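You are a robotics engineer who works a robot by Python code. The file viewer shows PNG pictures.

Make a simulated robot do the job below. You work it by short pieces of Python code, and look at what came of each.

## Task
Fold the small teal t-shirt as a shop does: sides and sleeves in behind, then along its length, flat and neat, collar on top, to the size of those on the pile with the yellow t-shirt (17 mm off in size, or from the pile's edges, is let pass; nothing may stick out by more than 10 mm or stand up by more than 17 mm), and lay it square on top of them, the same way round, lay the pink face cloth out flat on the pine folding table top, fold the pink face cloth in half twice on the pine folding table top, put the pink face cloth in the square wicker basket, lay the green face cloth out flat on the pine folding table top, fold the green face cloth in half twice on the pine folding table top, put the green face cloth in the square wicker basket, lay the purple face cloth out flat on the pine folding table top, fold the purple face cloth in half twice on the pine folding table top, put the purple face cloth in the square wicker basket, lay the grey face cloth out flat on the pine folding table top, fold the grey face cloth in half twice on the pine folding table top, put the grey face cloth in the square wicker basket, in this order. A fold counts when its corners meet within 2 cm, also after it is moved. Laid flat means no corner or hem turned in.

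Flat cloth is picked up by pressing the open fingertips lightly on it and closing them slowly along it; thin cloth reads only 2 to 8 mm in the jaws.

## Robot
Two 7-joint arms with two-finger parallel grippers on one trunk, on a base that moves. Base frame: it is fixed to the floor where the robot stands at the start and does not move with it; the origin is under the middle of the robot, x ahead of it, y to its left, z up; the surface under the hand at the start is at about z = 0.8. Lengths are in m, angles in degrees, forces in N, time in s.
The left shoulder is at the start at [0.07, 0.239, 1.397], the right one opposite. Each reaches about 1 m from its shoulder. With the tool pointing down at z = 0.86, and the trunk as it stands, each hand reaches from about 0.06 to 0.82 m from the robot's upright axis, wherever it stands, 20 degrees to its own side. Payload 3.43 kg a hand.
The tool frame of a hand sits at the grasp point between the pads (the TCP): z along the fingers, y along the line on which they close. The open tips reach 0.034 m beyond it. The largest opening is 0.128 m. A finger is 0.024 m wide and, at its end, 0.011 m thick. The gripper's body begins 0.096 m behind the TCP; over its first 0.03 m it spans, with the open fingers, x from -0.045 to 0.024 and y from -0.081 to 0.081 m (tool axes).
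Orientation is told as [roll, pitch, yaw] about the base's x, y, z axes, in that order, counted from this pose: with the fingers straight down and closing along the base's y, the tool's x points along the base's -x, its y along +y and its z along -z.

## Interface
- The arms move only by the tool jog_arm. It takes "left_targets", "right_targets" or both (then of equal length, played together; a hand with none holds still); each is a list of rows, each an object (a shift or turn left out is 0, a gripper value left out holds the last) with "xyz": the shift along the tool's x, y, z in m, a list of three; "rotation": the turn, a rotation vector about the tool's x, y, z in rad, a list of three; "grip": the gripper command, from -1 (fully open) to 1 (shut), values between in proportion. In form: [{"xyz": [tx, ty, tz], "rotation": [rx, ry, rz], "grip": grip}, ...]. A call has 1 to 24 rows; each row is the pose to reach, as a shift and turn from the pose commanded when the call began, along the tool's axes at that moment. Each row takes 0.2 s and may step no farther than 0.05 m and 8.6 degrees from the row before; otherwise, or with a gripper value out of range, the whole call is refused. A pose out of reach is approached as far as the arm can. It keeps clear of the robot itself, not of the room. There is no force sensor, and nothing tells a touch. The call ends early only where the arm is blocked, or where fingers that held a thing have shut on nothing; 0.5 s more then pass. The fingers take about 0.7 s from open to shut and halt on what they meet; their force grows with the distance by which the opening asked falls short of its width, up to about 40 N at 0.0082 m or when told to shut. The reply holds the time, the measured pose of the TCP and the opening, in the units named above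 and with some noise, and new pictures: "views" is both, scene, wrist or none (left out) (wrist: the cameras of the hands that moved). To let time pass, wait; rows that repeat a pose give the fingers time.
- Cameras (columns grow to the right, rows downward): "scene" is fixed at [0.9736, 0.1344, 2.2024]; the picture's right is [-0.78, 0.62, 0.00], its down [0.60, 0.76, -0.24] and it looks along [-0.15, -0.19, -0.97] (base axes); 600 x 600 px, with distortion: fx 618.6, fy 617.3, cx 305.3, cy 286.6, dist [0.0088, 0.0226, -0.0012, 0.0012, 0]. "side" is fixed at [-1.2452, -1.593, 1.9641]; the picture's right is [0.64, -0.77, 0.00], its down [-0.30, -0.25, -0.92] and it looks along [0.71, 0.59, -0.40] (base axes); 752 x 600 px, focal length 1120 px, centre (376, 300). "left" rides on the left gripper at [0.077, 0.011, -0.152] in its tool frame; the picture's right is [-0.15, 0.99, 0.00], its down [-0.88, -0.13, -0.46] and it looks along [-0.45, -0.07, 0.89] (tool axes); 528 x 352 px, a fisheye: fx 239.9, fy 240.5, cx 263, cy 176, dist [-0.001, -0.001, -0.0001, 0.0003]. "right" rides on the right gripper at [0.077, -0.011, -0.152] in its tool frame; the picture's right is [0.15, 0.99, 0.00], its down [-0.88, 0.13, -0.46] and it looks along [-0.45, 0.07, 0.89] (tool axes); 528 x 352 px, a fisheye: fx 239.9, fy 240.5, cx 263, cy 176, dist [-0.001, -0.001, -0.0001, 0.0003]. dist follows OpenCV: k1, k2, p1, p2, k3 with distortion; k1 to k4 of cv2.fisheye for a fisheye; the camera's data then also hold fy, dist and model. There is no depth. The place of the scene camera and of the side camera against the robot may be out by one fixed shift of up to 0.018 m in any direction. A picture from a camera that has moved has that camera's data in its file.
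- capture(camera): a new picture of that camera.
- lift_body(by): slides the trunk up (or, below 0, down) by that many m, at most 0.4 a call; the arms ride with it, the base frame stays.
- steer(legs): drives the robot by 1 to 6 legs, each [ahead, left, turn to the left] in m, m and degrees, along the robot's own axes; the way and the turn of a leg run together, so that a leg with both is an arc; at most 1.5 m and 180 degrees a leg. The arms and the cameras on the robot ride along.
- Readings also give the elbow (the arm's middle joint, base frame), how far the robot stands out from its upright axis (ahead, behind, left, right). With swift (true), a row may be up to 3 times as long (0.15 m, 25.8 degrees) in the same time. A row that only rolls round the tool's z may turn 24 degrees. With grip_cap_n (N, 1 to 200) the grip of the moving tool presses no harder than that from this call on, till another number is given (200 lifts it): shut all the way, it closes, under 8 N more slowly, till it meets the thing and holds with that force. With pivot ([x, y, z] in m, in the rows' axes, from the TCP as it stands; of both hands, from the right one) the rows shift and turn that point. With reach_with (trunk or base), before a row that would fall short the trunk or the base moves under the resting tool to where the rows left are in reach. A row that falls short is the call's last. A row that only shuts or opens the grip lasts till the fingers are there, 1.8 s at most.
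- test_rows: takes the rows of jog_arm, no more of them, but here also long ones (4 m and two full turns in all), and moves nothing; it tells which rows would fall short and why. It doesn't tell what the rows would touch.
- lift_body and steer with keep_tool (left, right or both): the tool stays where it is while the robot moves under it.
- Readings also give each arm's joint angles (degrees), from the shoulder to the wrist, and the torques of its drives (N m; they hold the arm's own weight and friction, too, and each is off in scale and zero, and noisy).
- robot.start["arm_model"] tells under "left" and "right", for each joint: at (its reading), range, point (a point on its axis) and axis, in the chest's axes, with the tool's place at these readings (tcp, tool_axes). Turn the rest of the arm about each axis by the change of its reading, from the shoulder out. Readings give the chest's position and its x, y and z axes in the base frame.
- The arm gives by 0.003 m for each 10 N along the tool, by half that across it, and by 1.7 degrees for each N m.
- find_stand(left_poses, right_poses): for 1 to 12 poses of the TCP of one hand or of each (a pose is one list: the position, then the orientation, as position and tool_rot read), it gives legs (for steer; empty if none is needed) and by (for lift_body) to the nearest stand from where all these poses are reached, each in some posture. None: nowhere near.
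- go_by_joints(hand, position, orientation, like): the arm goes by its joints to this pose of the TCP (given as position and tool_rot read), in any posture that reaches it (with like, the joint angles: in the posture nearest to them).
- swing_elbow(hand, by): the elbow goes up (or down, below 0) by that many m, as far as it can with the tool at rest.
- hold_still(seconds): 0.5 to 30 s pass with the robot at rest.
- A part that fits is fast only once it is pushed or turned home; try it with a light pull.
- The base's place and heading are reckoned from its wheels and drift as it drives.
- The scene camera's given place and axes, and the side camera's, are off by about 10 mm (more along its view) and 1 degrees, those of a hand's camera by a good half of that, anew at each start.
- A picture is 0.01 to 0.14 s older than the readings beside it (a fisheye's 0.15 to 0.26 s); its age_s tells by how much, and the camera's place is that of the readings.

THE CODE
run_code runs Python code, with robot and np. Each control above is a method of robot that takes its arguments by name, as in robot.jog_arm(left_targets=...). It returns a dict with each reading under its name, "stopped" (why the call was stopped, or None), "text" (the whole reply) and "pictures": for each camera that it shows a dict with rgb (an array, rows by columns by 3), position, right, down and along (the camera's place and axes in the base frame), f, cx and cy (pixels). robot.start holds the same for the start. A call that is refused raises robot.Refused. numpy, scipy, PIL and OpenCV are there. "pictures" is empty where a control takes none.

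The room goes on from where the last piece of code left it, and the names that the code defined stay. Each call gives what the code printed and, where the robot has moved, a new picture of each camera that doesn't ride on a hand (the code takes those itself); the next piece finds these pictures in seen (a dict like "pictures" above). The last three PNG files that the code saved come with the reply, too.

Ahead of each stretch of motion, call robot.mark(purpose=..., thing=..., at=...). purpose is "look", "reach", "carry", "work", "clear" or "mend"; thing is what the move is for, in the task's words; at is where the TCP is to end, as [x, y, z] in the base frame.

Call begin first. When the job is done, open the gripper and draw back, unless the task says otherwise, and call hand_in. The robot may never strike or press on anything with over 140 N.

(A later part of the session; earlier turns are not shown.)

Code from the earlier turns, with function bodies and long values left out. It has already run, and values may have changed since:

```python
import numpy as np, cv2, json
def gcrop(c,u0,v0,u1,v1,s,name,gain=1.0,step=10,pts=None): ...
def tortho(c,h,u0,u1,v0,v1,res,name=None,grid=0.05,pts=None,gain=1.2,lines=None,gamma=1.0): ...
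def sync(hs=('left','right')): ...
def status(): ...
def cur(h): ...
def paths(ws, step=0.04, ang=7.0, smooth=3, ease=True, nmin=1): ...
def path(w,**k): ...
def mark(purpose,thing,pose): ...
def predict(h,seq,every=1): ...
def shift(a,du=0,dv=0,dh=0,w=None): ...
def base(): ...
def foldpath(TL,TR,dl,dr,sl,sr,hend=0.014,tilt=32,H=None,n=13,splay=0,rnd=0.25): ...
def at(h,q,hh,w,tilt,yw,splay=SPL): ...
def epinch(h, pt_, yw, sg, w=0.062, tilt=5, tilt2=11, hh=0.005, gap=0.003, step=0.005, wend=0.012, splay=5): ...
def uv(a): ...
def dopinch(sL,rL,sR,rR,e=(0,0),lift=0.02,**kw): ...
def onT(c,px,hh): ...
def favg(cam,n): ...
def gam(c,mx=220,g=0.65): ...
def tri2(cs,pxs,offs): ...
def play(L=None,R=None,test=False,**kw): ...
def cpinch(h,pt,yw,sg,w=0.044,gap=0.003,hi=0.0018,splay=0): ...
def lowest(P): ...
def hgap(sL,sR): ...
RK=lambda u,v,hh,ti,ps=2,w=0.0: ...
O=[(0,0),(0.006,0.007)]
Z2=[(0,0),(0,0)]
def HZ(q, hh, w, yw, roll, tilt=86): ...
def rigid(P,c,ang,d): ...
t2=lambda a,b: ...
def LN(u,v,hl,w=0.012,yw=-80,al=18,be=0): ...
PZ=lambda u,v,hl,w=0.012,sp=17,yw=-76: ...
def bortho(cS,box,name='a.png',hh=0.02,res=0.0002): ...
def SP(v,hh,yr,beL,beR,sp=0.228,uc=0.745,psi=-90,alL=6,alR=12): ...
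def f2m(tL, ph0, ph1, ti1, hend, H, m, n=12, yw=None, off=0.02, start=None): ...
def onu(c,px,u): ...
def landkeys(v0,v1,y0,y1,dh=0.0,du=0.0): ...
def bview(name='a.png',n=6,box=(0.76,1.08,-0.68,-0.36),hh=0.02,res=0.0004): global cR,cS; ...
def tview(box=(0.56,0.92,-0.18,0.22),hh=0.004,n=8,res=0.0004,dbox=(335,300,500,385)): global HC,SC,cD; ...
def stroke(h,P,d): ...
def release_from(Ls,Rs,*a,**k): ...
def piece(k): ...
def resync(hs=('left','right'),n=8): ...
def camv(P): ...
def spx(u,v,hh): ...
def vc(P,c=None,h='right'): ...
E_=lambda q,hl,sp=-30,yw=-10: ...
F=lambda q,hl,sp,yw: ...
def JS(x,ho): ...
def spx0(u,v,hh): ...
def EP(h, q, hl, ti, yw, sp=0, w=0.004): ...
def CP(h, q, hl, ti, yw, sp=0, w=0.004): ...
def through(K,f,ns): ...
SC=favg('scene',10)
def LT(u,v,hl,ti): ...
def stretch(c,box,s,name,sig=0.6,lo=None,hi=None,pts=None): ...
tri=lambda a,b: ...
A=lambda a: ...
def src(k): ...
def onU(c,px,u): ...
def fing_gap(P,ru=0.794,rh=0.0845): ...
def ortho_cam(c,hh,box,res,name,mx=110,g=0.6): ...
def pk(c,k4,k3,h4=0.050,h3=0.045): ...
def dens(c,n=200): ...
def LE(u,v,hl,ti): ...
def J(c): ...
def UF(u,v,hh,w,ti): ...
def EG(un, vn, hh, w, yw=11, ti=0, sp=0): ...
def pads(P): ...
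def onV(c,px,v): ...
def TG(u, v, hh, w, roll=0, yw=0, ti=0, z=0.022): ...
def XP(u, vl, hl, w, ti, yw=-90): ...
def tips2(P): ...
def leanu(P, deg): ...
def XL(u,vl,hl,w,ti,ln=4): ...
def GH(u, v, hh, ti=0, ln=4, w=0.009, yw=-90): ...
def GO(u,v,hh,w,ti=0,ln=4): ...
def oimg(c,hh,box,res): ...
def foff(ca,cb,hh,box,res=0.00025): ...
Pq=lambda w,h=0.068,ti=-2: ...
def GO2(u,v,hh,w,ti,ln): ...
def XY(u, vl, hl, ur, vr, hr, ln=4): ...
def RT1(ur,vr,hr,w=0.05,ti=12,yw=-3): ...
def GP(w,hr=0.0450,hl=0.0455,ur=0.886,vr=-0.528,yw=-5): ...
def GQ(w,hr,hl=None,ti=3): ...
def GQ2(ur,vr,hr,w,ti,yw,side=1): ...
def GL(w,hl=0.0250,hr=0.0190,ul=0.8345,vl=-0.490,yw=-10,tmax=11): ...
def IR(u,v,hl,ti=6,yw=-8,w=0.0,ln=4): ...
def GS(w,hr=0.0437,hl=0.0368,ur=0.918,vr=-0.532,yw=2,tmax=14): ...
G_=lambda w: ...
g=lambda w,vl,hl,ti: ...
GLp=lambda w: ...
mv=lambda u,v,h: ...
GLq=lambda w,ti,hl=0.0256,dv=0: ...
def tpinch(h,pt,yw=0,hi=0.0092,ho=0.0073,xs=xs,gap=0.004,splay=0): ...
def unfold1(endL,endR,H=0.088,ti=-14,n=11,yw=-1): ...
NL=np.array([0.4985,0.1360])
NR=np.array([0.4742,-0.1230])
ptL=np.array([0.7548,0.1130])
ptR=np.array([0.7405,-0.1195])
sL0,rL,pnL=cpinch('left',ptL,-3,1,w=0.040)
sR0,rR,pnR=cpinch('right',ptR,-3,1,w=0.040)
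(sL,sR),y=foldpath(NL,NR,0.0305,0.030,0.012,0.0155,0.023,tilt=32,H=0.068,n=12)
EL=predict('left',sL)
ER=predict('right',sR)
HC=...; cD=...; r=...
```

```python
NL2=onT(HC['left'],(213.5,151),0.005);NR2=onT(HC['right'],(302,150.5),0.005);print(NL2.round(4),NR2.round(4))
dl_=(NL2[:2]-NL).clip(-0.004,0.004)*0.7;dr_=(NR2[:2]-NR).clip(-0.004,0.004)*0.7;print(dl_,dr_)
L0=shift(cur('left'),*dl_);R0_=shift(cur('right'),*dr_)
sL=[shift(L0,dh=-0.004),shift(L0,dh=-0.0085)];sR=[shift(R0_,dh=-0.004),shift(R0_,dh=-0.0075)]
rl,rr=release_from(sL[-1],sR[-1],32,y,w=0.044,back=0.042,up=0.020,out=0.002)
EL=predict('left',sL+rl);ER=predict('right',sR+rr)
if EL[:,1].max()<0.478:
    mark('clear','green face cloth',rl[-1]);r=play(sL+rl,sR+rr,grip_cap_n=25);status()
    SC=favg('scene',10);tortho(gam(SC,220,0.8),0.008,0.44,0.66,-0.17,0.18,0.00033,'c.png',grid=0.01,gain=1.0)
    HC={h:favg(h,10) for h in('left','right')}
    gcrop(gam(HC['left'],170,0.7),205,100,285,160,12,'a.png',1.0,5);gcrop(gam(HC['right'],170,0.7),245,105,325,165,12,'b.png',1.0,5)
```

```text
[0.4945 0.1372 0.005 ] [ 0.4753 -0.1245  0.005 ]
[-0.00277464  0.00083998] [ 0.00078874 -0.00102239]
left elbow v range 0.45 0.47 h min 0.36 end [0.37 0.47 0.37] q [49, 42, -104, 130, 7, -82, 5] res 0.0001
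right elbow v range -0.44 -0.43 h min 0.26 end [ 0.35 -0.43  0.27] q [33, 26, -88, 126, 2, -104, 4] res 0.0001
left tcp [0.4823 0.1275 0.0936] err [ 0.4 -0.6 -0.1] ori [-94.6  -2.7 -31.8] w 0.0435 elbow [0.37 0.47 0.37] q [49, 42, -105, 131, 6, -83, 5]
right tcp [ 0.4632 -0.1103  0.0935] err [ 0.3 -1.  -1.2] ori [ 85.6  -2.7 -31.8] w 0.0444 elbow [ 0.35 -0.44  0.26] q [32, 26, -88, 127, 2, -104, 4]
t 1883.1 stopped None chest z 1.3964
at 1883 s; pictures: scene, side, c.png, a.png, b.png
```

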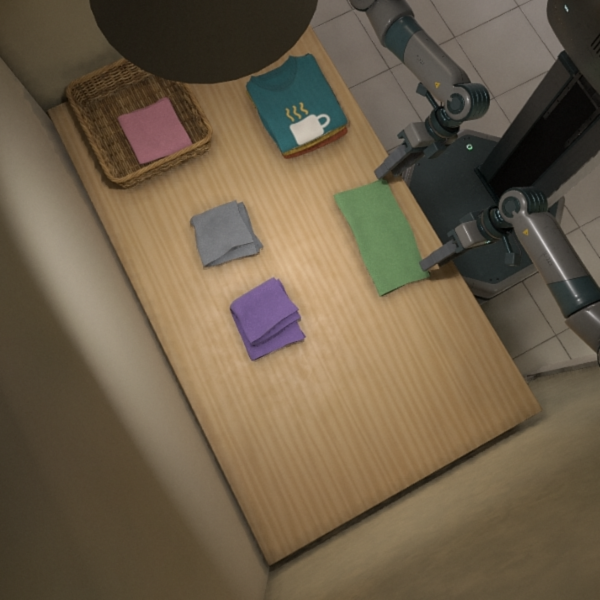

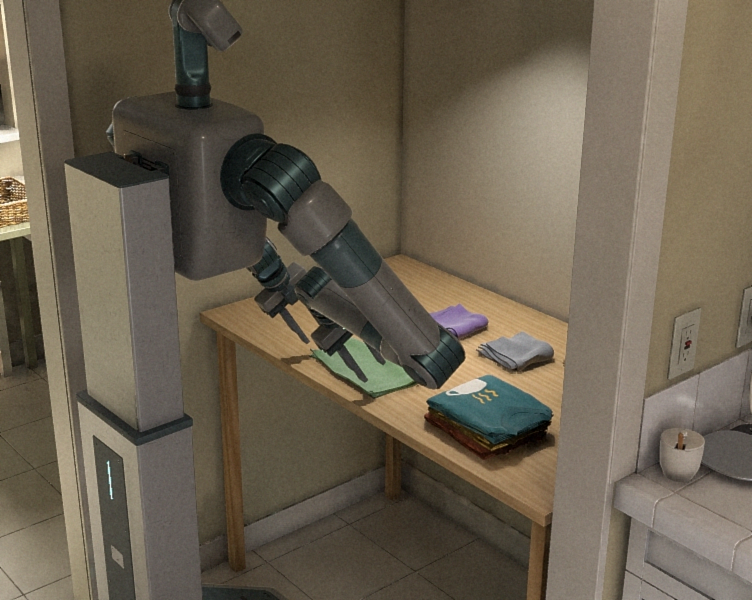

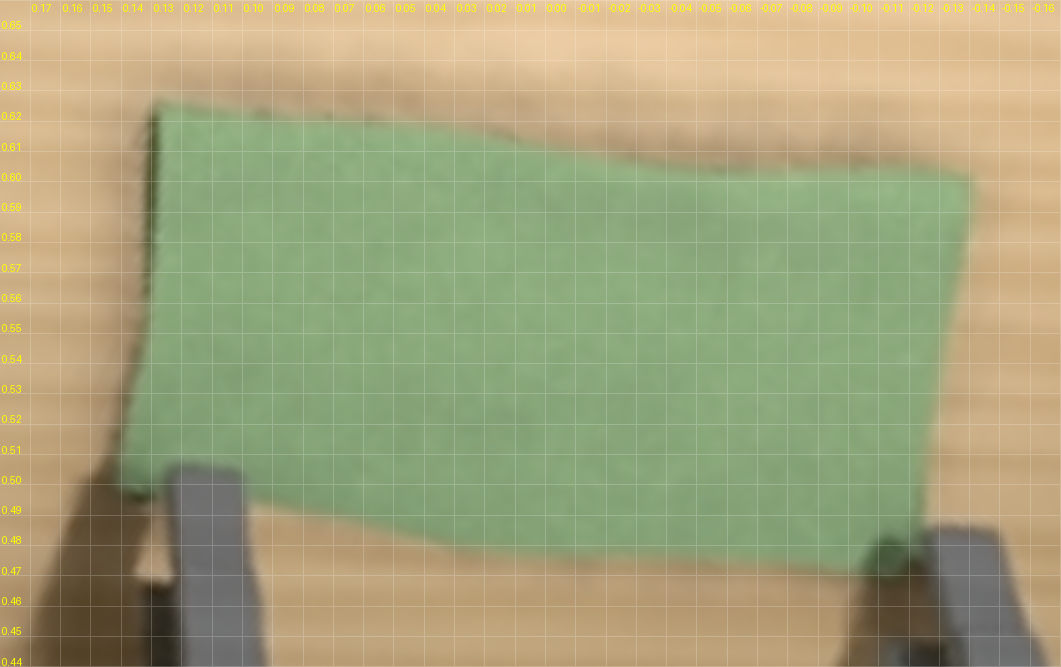

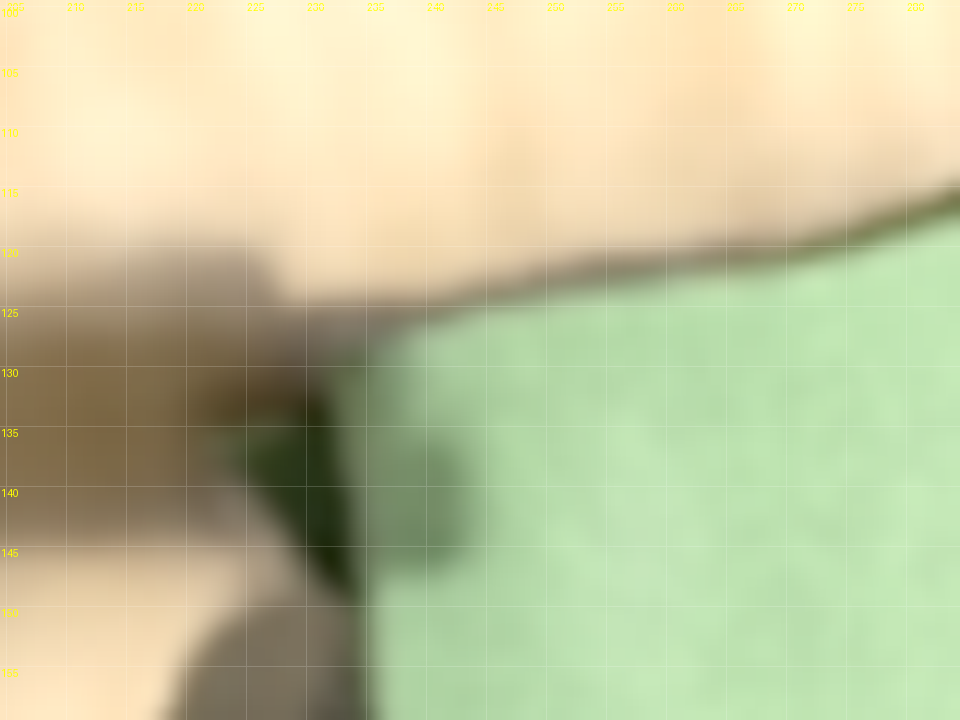

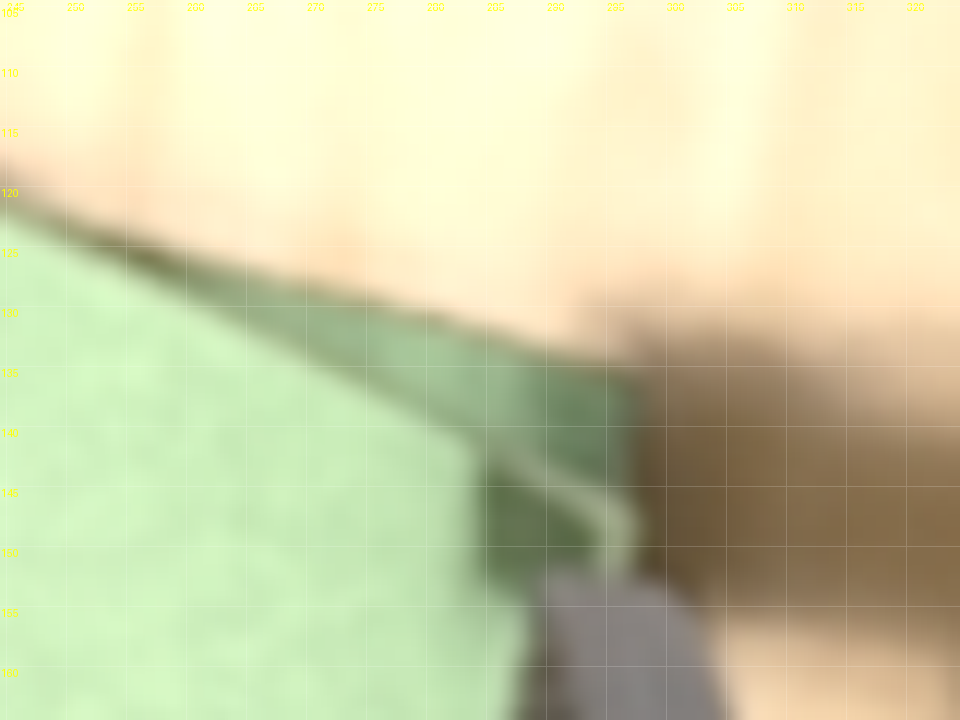

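```python
cD=favg('side',20);gcrop(gam(cD,200,0.8),300,335,340,370,20,'d.png',1.0,5);gcrop(gam(cD,200,0.8),355,375,400,405,20,'c.png',1.0,5)
print('k1',onT(HC['left'],(222.5,136.5),0.005).round(4),'k2',[onT(HC['left'],(231.5,129.5),h_).round(4) for h_ in(0.010,0.015,0.02)])
print('k4',onT(HC['right'],(297.5,136),0.005).round(4),'k3',[onT(HC['right'],(297.5,147),h_).round(4) for h_ in(0.010,0.015,0.02)])
```

```text
k1 [0.4911 0.1362 0.005 ] k2 [array([0.5005, 0.1409, 0.01  ]), array([0.4987, 0.1425, 0.015 ]), array([0.4969, 0.1441, 0.02  ])]
k4 [ 0.4733 -0.1249  0.005 ] k3 [array([ 0.4698, -0.1156,  0.01  ]), array([ 0.4679, -0.1172,  0.015 ]), array([ 0.4659, -0.1187,  0.02  ])]
at 1883 s; pictures: d.png, c.png
```

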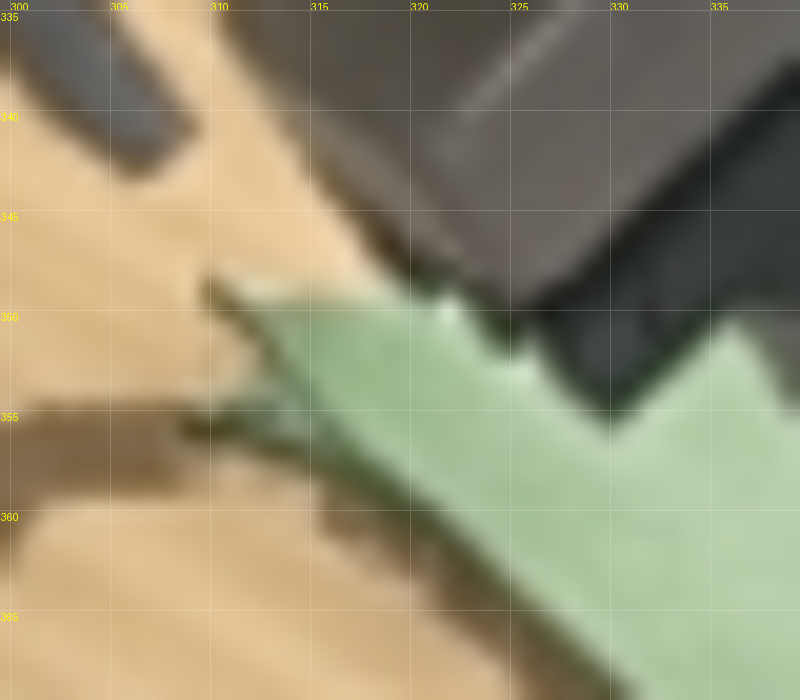

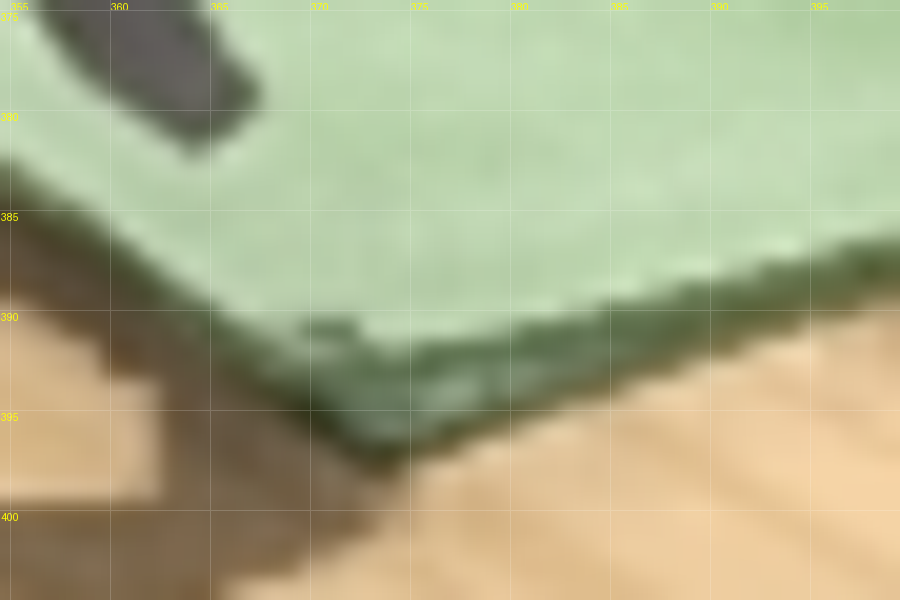

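```python
kR0=np.array([0.4712,-0.121]);y0=-5.4;YS=-7;e1=uv(YS);e2=uv(YS+90)
PL=at('left',kR0+uv(y0)*0.063+uv(y0+90)*0.212,0.0074,0.058,0,y0,0);PR=at('right',kR0+uv(y0)*0.063+uv(y0+90)*0.05,0.0074,0.058,0,y0,0)
sL,sR=paths([[cur('left'),shift(PL,dh=0.04),shift(PL,dh=0.004)],[cur('right'),shift(PR,dh=0.04),shift(PR,dh=0.004)]],step=0.022,ang=6.5);sL+=[PL];sR+=[PR]
d=(-0.0712,-0.070)
for t in (0.07,0.22,0.42,0.63,0.82,0.95,1.0):
    sL.append(rigid(PL,kR0,(YS-y0)*t,np.array(d)*t));sR.append(rigid(PR,kR0,(YS-y0)*t,np.array(d)*t))
EL=predict('left',sL);ER=predict('right',sR);print(hgap(sL,sR).min(),len(sL),base());r=play(sL,sR,test=True)
if 'every row' in r['text'] and EL[:,1].max()<0.478 and ER[:,2].min()>0.19:
    mark('work','green face cloth',sL[-1]);r=play(sL,sR);status()
    HC={h:favg(h,8) for h in('left','right')};cS=favg('scene',12)
    tortho(gam(cS,215,1.0),0.008,0.36,0.60,-0.24,0.12,0.00035,'a.png',gain=1.0,grid=0.01)
    gcrop(gam(HC['left'],190,0.7),140,60,380,220,4,'e.png',1.0,10)
    gcrop(gam(HC['right'],190,0.7),140,60,380,220,4,'f.png',1.0,10)
```

```text
left elbow v range 0.34 0.46 h min 0.37 end [0.46 0.34 0.37] q [57, 22, -101, 105, 53, -78, -8] res 0.0002
right elbow v range -0.47 -0.39 h min 0.27 end [ 0.35 -0.47  0.28] q [33, 30, -72, 112, 41, -93, -9] res 0.0002
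0.072 16 (np.float64(0.0561711790429376), np.float64(-0.04300462160487656), np.float64(1.15256964166017))
test 16 rows: every row is in reach
left tcp [0.49   0.0116 0.0431] err [ 1.6 -0.2  1.7] ori [-96.7   0.3  -0.2] w 0.0577 elbow [0.46 0.34 0.36] q [56, 22, -100, 106, 52, -79, -7]
right tcp [ 0.4703 -0.148   0.0429] err [1.6 1.  1.5] ori [82.9  0.3 -0.2] w 0.058 elbow [ 0.35 -0.47  0.28] q [33, 31, -72, 114, 41, -93, -9]
t 1886.7 stopped None chest z 1.3957
at 1887 s; pictures: scene, side, a.png, e.png, f.png
```

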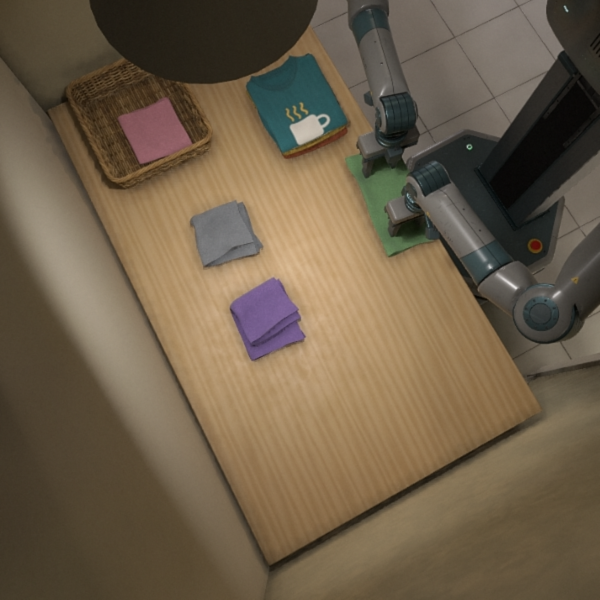

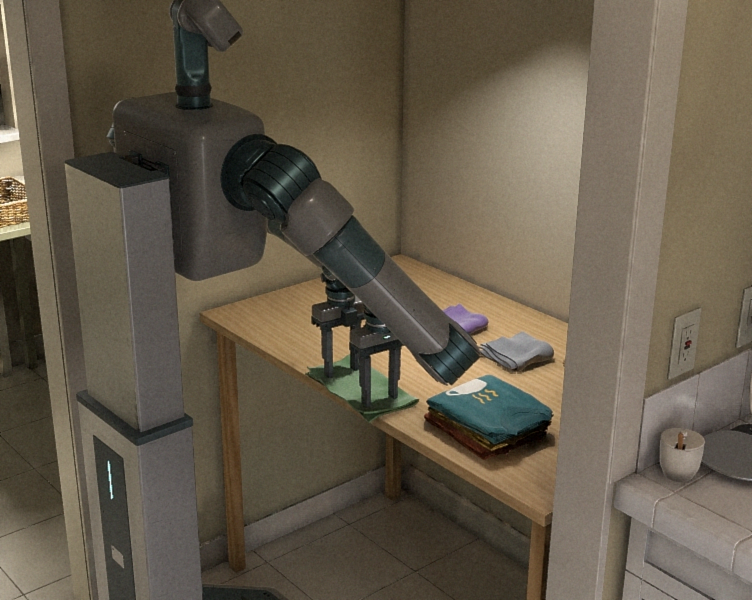

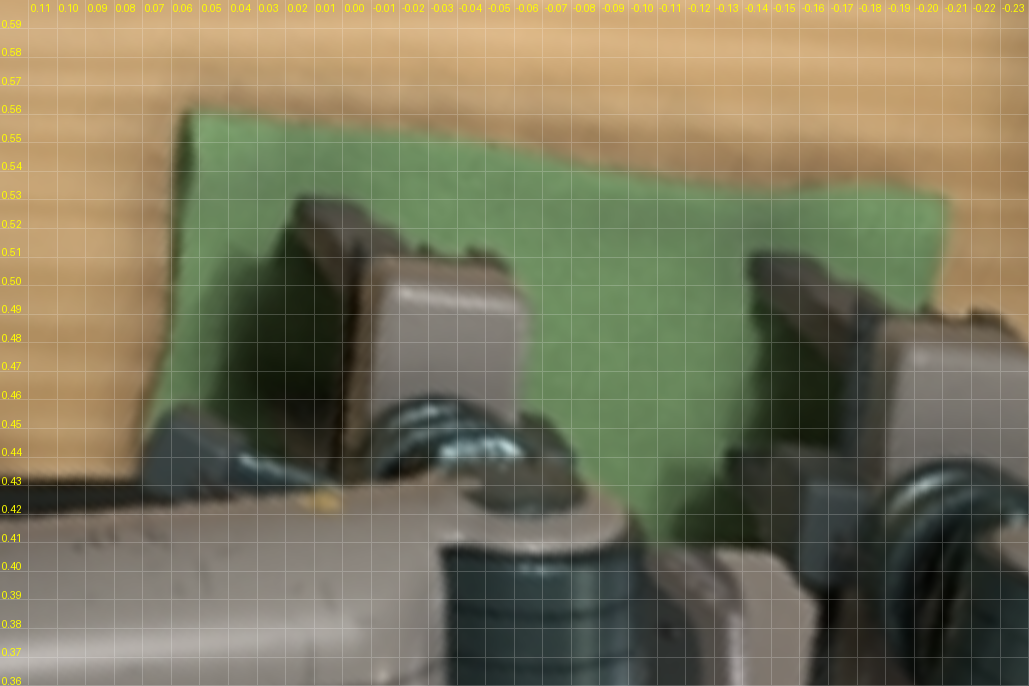

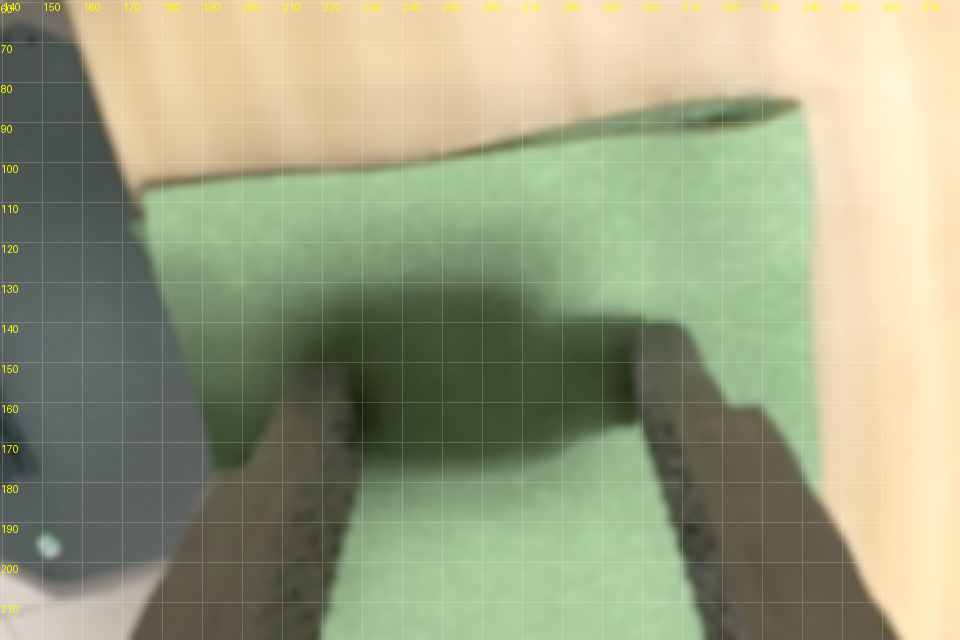

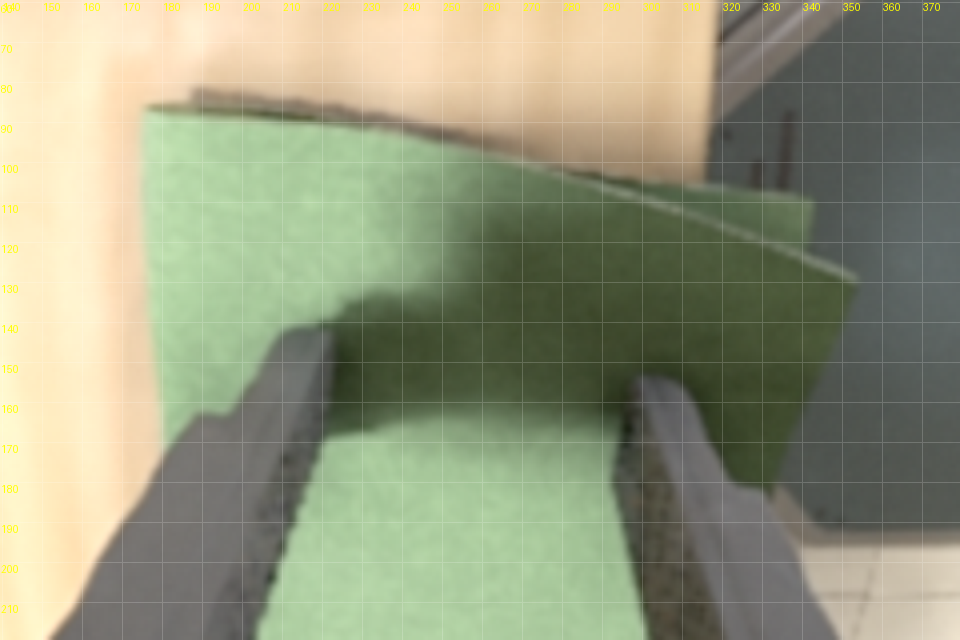

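```python
print('k3',[onT(HC['right'],(353.3,129),h_).round(4) for h_ in(0.008,0.014,0.018)],'k4',[onT(HC['right'],(342.5,109.5),h_).round(4) for h_ in(0.0,0.004)])
print('table edge R',onT(HC['right'],(316,100),0.0013).round(4))
print('crease R',onT(HC['right'],(175,86),0.010).round(4),'R edge',onT(HC['right'],(215,88.5),0.008).round(4),onT(HC['right'],(235,91),0.008).round(4))
print('k1',onT(HC['left'],(171.5,115),0.005).round(4),'k2',[onT(HC['left'],(175,106.5),h_).round(4) for h_ in(0.01,0.016)],'crease L',onT(HC['left'],(339.5,85),0.010).round(4))
ga=np.array([0.4222,-0.1705])
ptF=np.array([0.5045,-0.2065]);stL,rowsL,endL,pinF=epinch('left',ptF,YS+90,-1,w=0.047,splay=3,step=0.0045)
cL0,cR0=cur('left'),cur('right')
KR=[shift(cR0,dh=0.02),RK(0.46,-0.157,0.05,10,-8,0.052),RK(0.405,-0.164,0.062,48,-7,0.048),RK(0.37,-0.168,0.028,77,YS,0.047),HZ(ga-e1*0.047,0.009,0.046,YS,0,84)]
KL=[shift(cL0,dh=0.04),at('left',(0.505,-0.025),0.06,0.05,3,28,2),at('left',(0.51,-0.125),0.06,0.047,5,68,3),shift(stL,dh=0.035)]
sR=path([cR0]+KR,step=0.035,ang=8)
sL=[shift(cL0,dh=0.012),shift(cL0,dh=0.028)]+path([shift(cL0,dh=0.028),shift(cL0,0.004,0,0.045)]+KL[1:],step=0.035,ang=8)
g_=hgap(sL,sR);print(len(sL),len(sR),g_.min(),np.array([lowest(x) for x in sR]).round(3).tolist());EL=predict('left',sL);ER=predict('right',sR);r=play(sL,sR,test=True)
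if 'every row' in r['text'] and EL[:,1].max()<0.478 and ER[:,1].min()>-0.59 and g_.min()>0.025:
    mark('reach','green face cloth',HZ(ga,0.005,0,YS,0,86));r=play(sL,sR,grip_cap_n=20);status();sync()
    HC={h:favg(h,8) for h in('left','right')}
    gcrop(gam(HC['left'],200,0.7),170,10,350,200,5,'e.png',1.0,10)
    gcrop(gam(HC['right'],200,0.7),190,70,340,230,6,'f.png',1.0,10)
```

```text
k3 [array([ 0.3955, -0.1799,  0.008 ]), array([ 0.398 , -0.1815,  0.014 ]), array([ 0.3996, -0.1826,  0.018 ])] k4 [array([ 0.404 , -0.1932,  0.    ]), array([ 0.4054, -0.1939,  0.004 ])]
table edge R [ 0.4268 -0.1991  0.0013]
crease R [ 0.5326 -0.2093  0.01  ] R edge [ 0.5025 -0.2061  0.008 ] [ 0.4878 -0.2042  0.008 ]
k1 [0.4273 0.0671 0.005 ] k2 [array([0.4349, 0.073 , 0.01  ]), array([0.4374, 0.0734, 0.016 ])] crease L [0.5617 0.0553 0.01  ]
15 12 0.045 [[0.43, -0.133, 0.024], [0.425, -0.138, 0.038], [0.414, -0.165, 0.039], [0.406, -0.167, 0.038], [0.397, -0.169, 0.036], [0.389, -0.171, 0.033], [0.382, -0.173, 0.029], [0.376, -0.175, 0.022], [0.373, -0.153, 0.011], [0.369, -0.154, -0.0], [0.369, -0.154, -0.014], [0.373, -0.152, -0.025]]
left elbow v range 0.12 0.34 h min 0.3 end [0.42 0.12 0.3 ] q [45, -6, -82, 82, 39, -99, 75] res 0.0001
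right elbow v range -0.48 -0.41 h min 0.2 end [ 0.21 -0.41  0.2 ] q [12, 22, -112, 92, -69, -112, 27] res 0.0002
test 15 rows: every row is in reach
left tcp [ 0.5048 -0.1907  0.072 ] err [-0.1 -1.9  0.2] ori [-7.5  4.6 -3.6] w 0.0476 elbow [0.42 0.12 0.3 ] q [44, -6, -82, 83, 39, -99, 75]
right tcp [ 0.3424 -0.1614  0.0116] err [ 0.4 -0.7 -1. ] ori [ 89.4  -6.7 -84.1] w 0.047 elbow [ 0.13 -0.43  0.2 ] q [-1, 25, -92, 92, -82, -97, 24]
t 1891.1 stopped None chest z 1.3964
at 1891 s; pictures: scene, side, e.png, f.png
```

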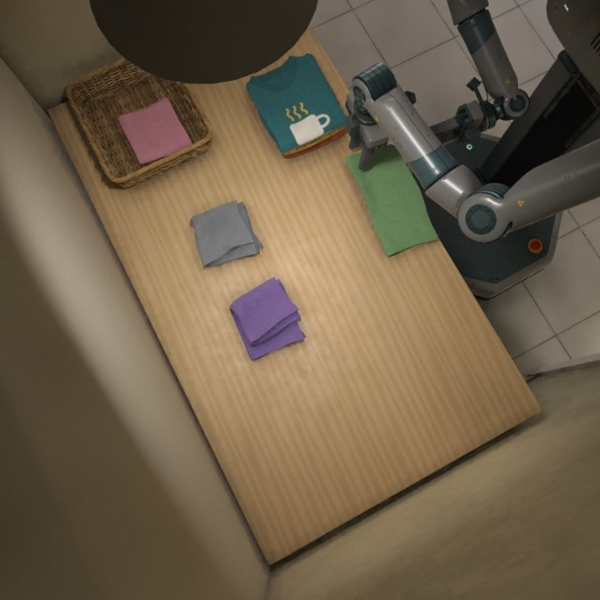

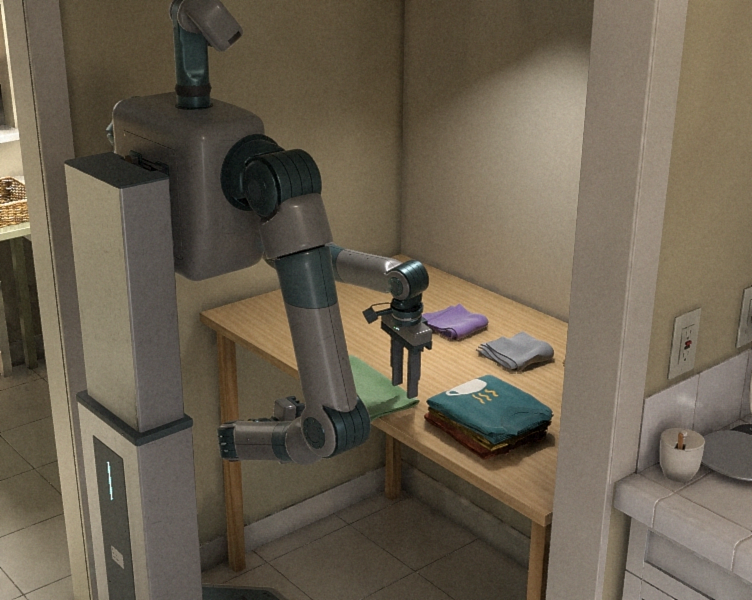

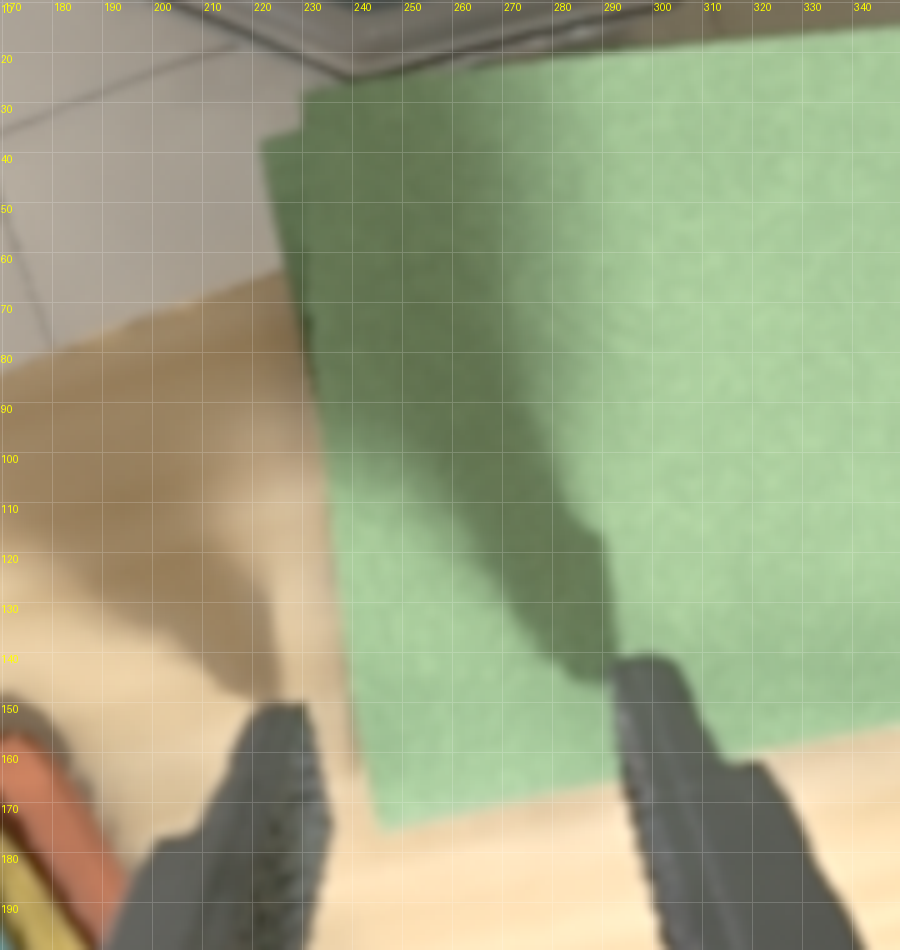

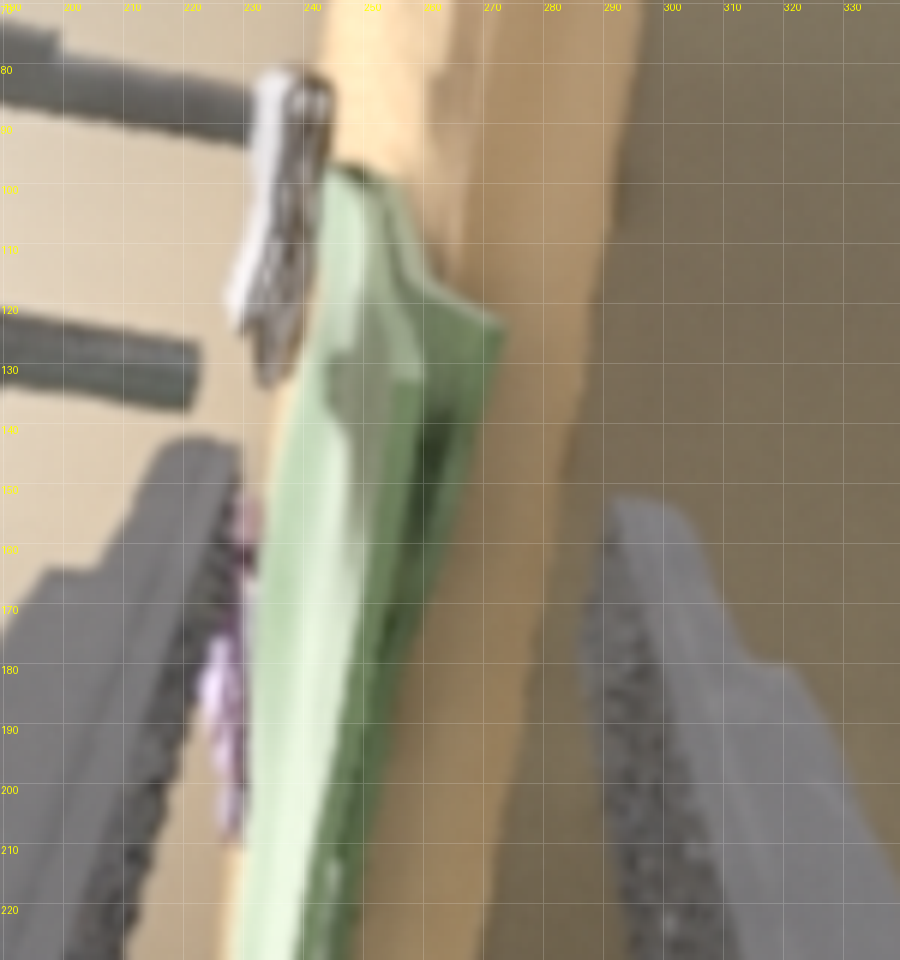

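```python
K3,_=t2((229.5,28),(259,132));K4,_=t2((221.5,38),(274,123.5));print('k3',K3,'k4',K4,_)
print('edge pts',[onT(HC['left'],p,h_).round(4) for p,h_ in[((227,62),0.009),((234,100),0.008),((239.5,140),0.009),((245.5,175),0.010),((285,167),0.012)]],'table',onT(HC['left'],(220,65.5),0.0013).round(4))
ga=np.array([0.4222,-0.1700])
G=lambda hh,w,ti=85:HZ(ga,hh,w,YS,0,ti)
sR=path([cur('right'),G(0.0065,0.046)],step=0.016)+[G(0.006,0.035),G(0.0055,0.025),G(0.005,0.015),G(0.005,0.0),G(0.005,0.0)]
ptF=np.array([0.5045,onT(HC['left'],(239.5,140),0.009)[1]-0.0005]);stL,rowsL,endL,pinF=epinch('left',ptF,YS+90,-1,w=0.047,splay=3,step=0.0045)
sL=path([cur('left'),shift(stL,dh=0.022)],step=0.012)
sL=sL+[sL[-1]]*(len(sR)-len(sL)-2)+[shift(stL,dh=0.008),shift(stL,dh=0.001)]
print(len(sL),len(sR),hgap(sL,sR).min(),ptF,pinF,len(rowsL),[lowest(p).round(4) for p in sR[3:5]])
if abs(K4[1]+0.193)<0.005 and abs(ptF[1]+0.207)<0.004:
    mark('reach','green face cloth',sR[-1]);r=play(sL,sR,grip_cap_n=20);status()
    HC={h:favg(h,8) for h in('left','right')}
    gcrop(gam(HC['left'],200,0.7),170,10,350,200,5,'e.png',1.0,10)
    gcrop(gam(HC['right'],200,0.7),190,70,340,230,6,'f.png',1.0,10)
```

```text
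k3 [ 0.4    -0.1846  0.0059] k4 [ 0.4051 -0.1936 -0.007 ] [0.0007, 0.0007]
edge pts [array([ 0.4273, -0.1938,  0.009 ]), array([ 0.4607, -0.1982,  0.008 ]), array([ 0.4974, -0.2049,  0.009 ]), array([ 0.5335, -0.2106,  0.01  ]), array([ 0.5361, -0.1715,  0.012 ])] table [ 0.4285 -0.2009  0.0013]
9 9 0.07 [ 0.5045   -0.205398] [ 0.50986225 -0.16172597] 6 [array([ 0.4207, -0.1577, -0.0274]), array([ 0.4212, -0.1578, -0.0224])]
left tcp [ 0.505  -0.1882  0.0392] err [ 0.1 -0.5  1.4] ori [-7.   5.1 -3.6] w 0.047 elbow [0.42 0.12 0.29] q [43, -7, -84, 79, 38, -95, 74]
right tcp [ 0.389  -0.1663  0.0081] err [ 0.4 -0.4  0.1] ori [ 89.5  -7.2 -85. ] w 0.0058 elbow [ 0.15 -0.43  0.2 ] q [2, 25, -90, 90, -80, -94, 24]
t 1895.3 stopped None chest z 1.3969
at 1895 s; pictures: scene, side, e.png, f.png
```

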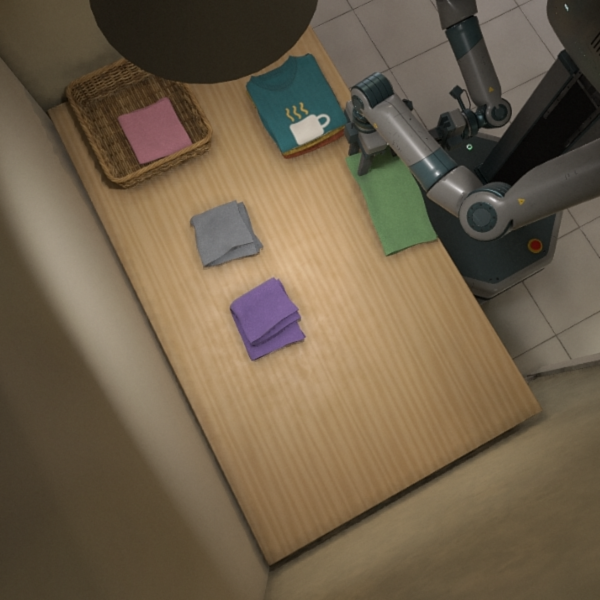

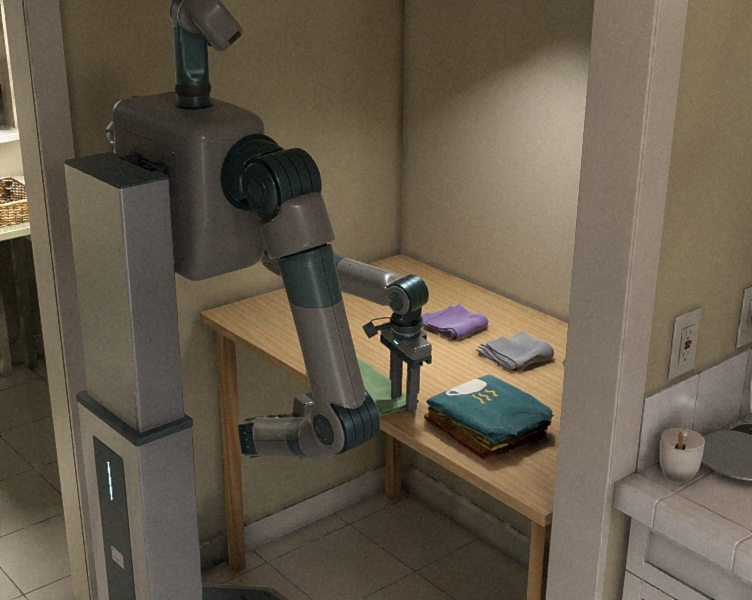

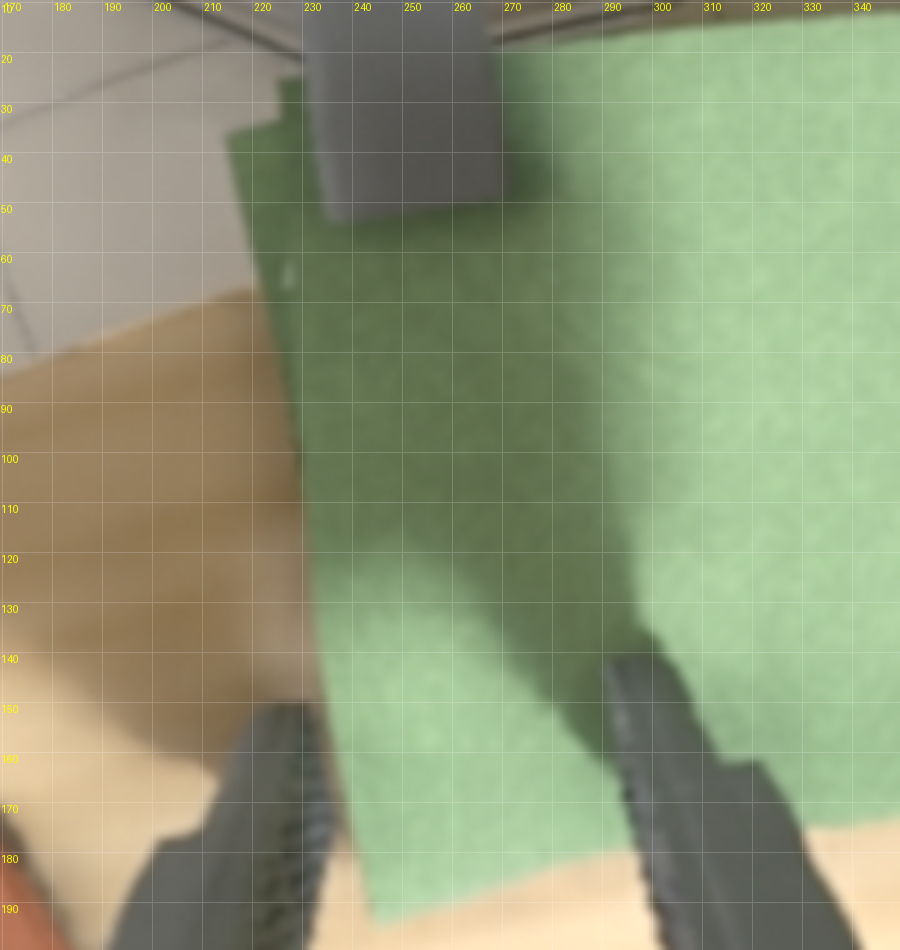

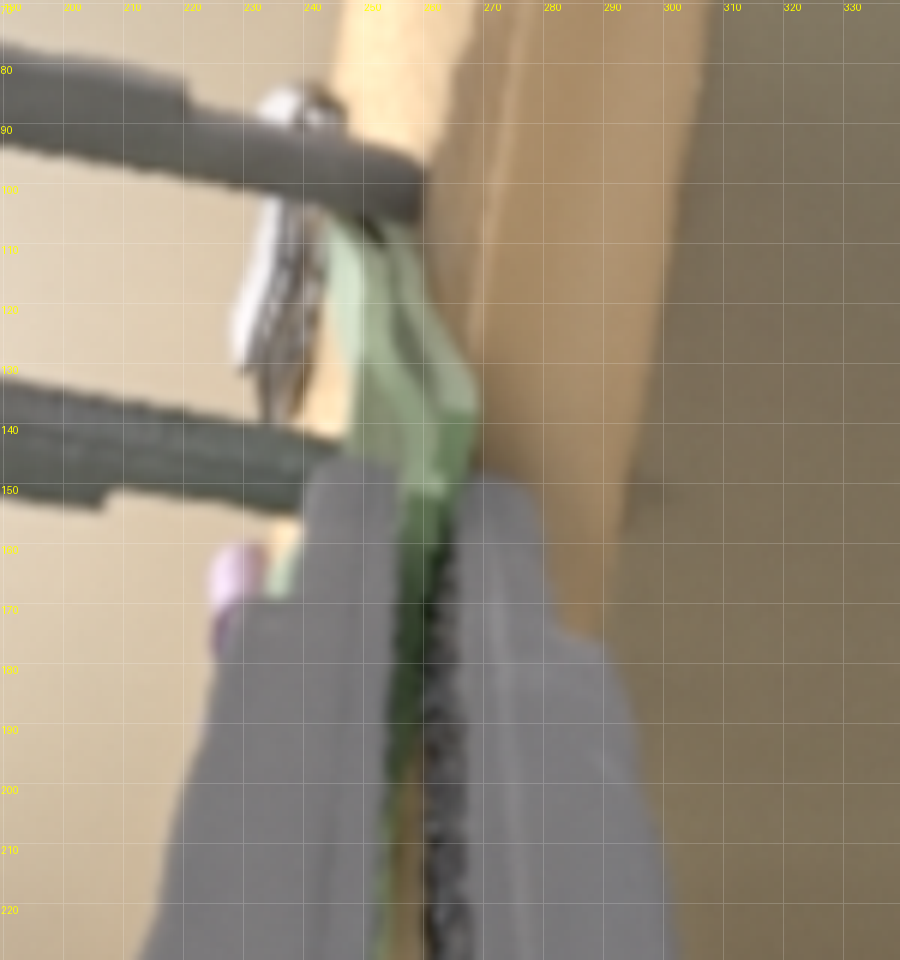

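```python
sL=[stL]+rowsL+endL+[endL[-1]]
n=len(sL);sR=[]
for i in range(n):
    ph=8.2*(i+1);x=ga+e2*0.023-e2*0.023*np.cos(np.radians(ph));sR.append(HZ(x,0.005+0.023*np.sin(np.radians(ph)),0,YS,ph,85-ph/82))
print(n,ph,hgap(sL,sR).min())
mark('work','green face cloth',at('left',(0.53,0.015),0.02,0,-24,83,3))
r=play(sL,sR,grip_cap_n=20);status()
HC={h:favg(h,8) for h in('left','right')}
gcrop(gam(HC['left'],210,0.75),150,10,350,220,4,'e.png',1.0,10)
gcrop(gam(HC['right'],215,0.7),170,50,370,230,5,'f.png',1.0,10)
cS=favg('scene',10);tortho(gam(cS,215,1.0),0.006,0.40,0.60,-0.14,0.12,0.00025,'a.png',gain=1.0,grid=0.01)
```

```text
10 82.0 0.07
left tcp [ 0.506  -0.1752  0.0393] err [-0.6 -1.4  2.1] ori [-7.6 10.6 -4.1] w 0.0148 elbow [0.42 0.11 0.3 ] q [44, -8, -85, 77, 38, -99, 74]
right tcp [ 0.3918 -0.1469  0.0317] err [ 0.7 -0.7  0.4] ori [171.3  -7.1 -83.9] w 0.0055 elbow [ 0.18 -0.42  0.2 ] q [7, 24, -95, 96, -76, -99, -62]
t 1897.8 stopped None chest z 1.3964
at 1898 s; pictures: scene, side, e.png, f.png, a.png
```

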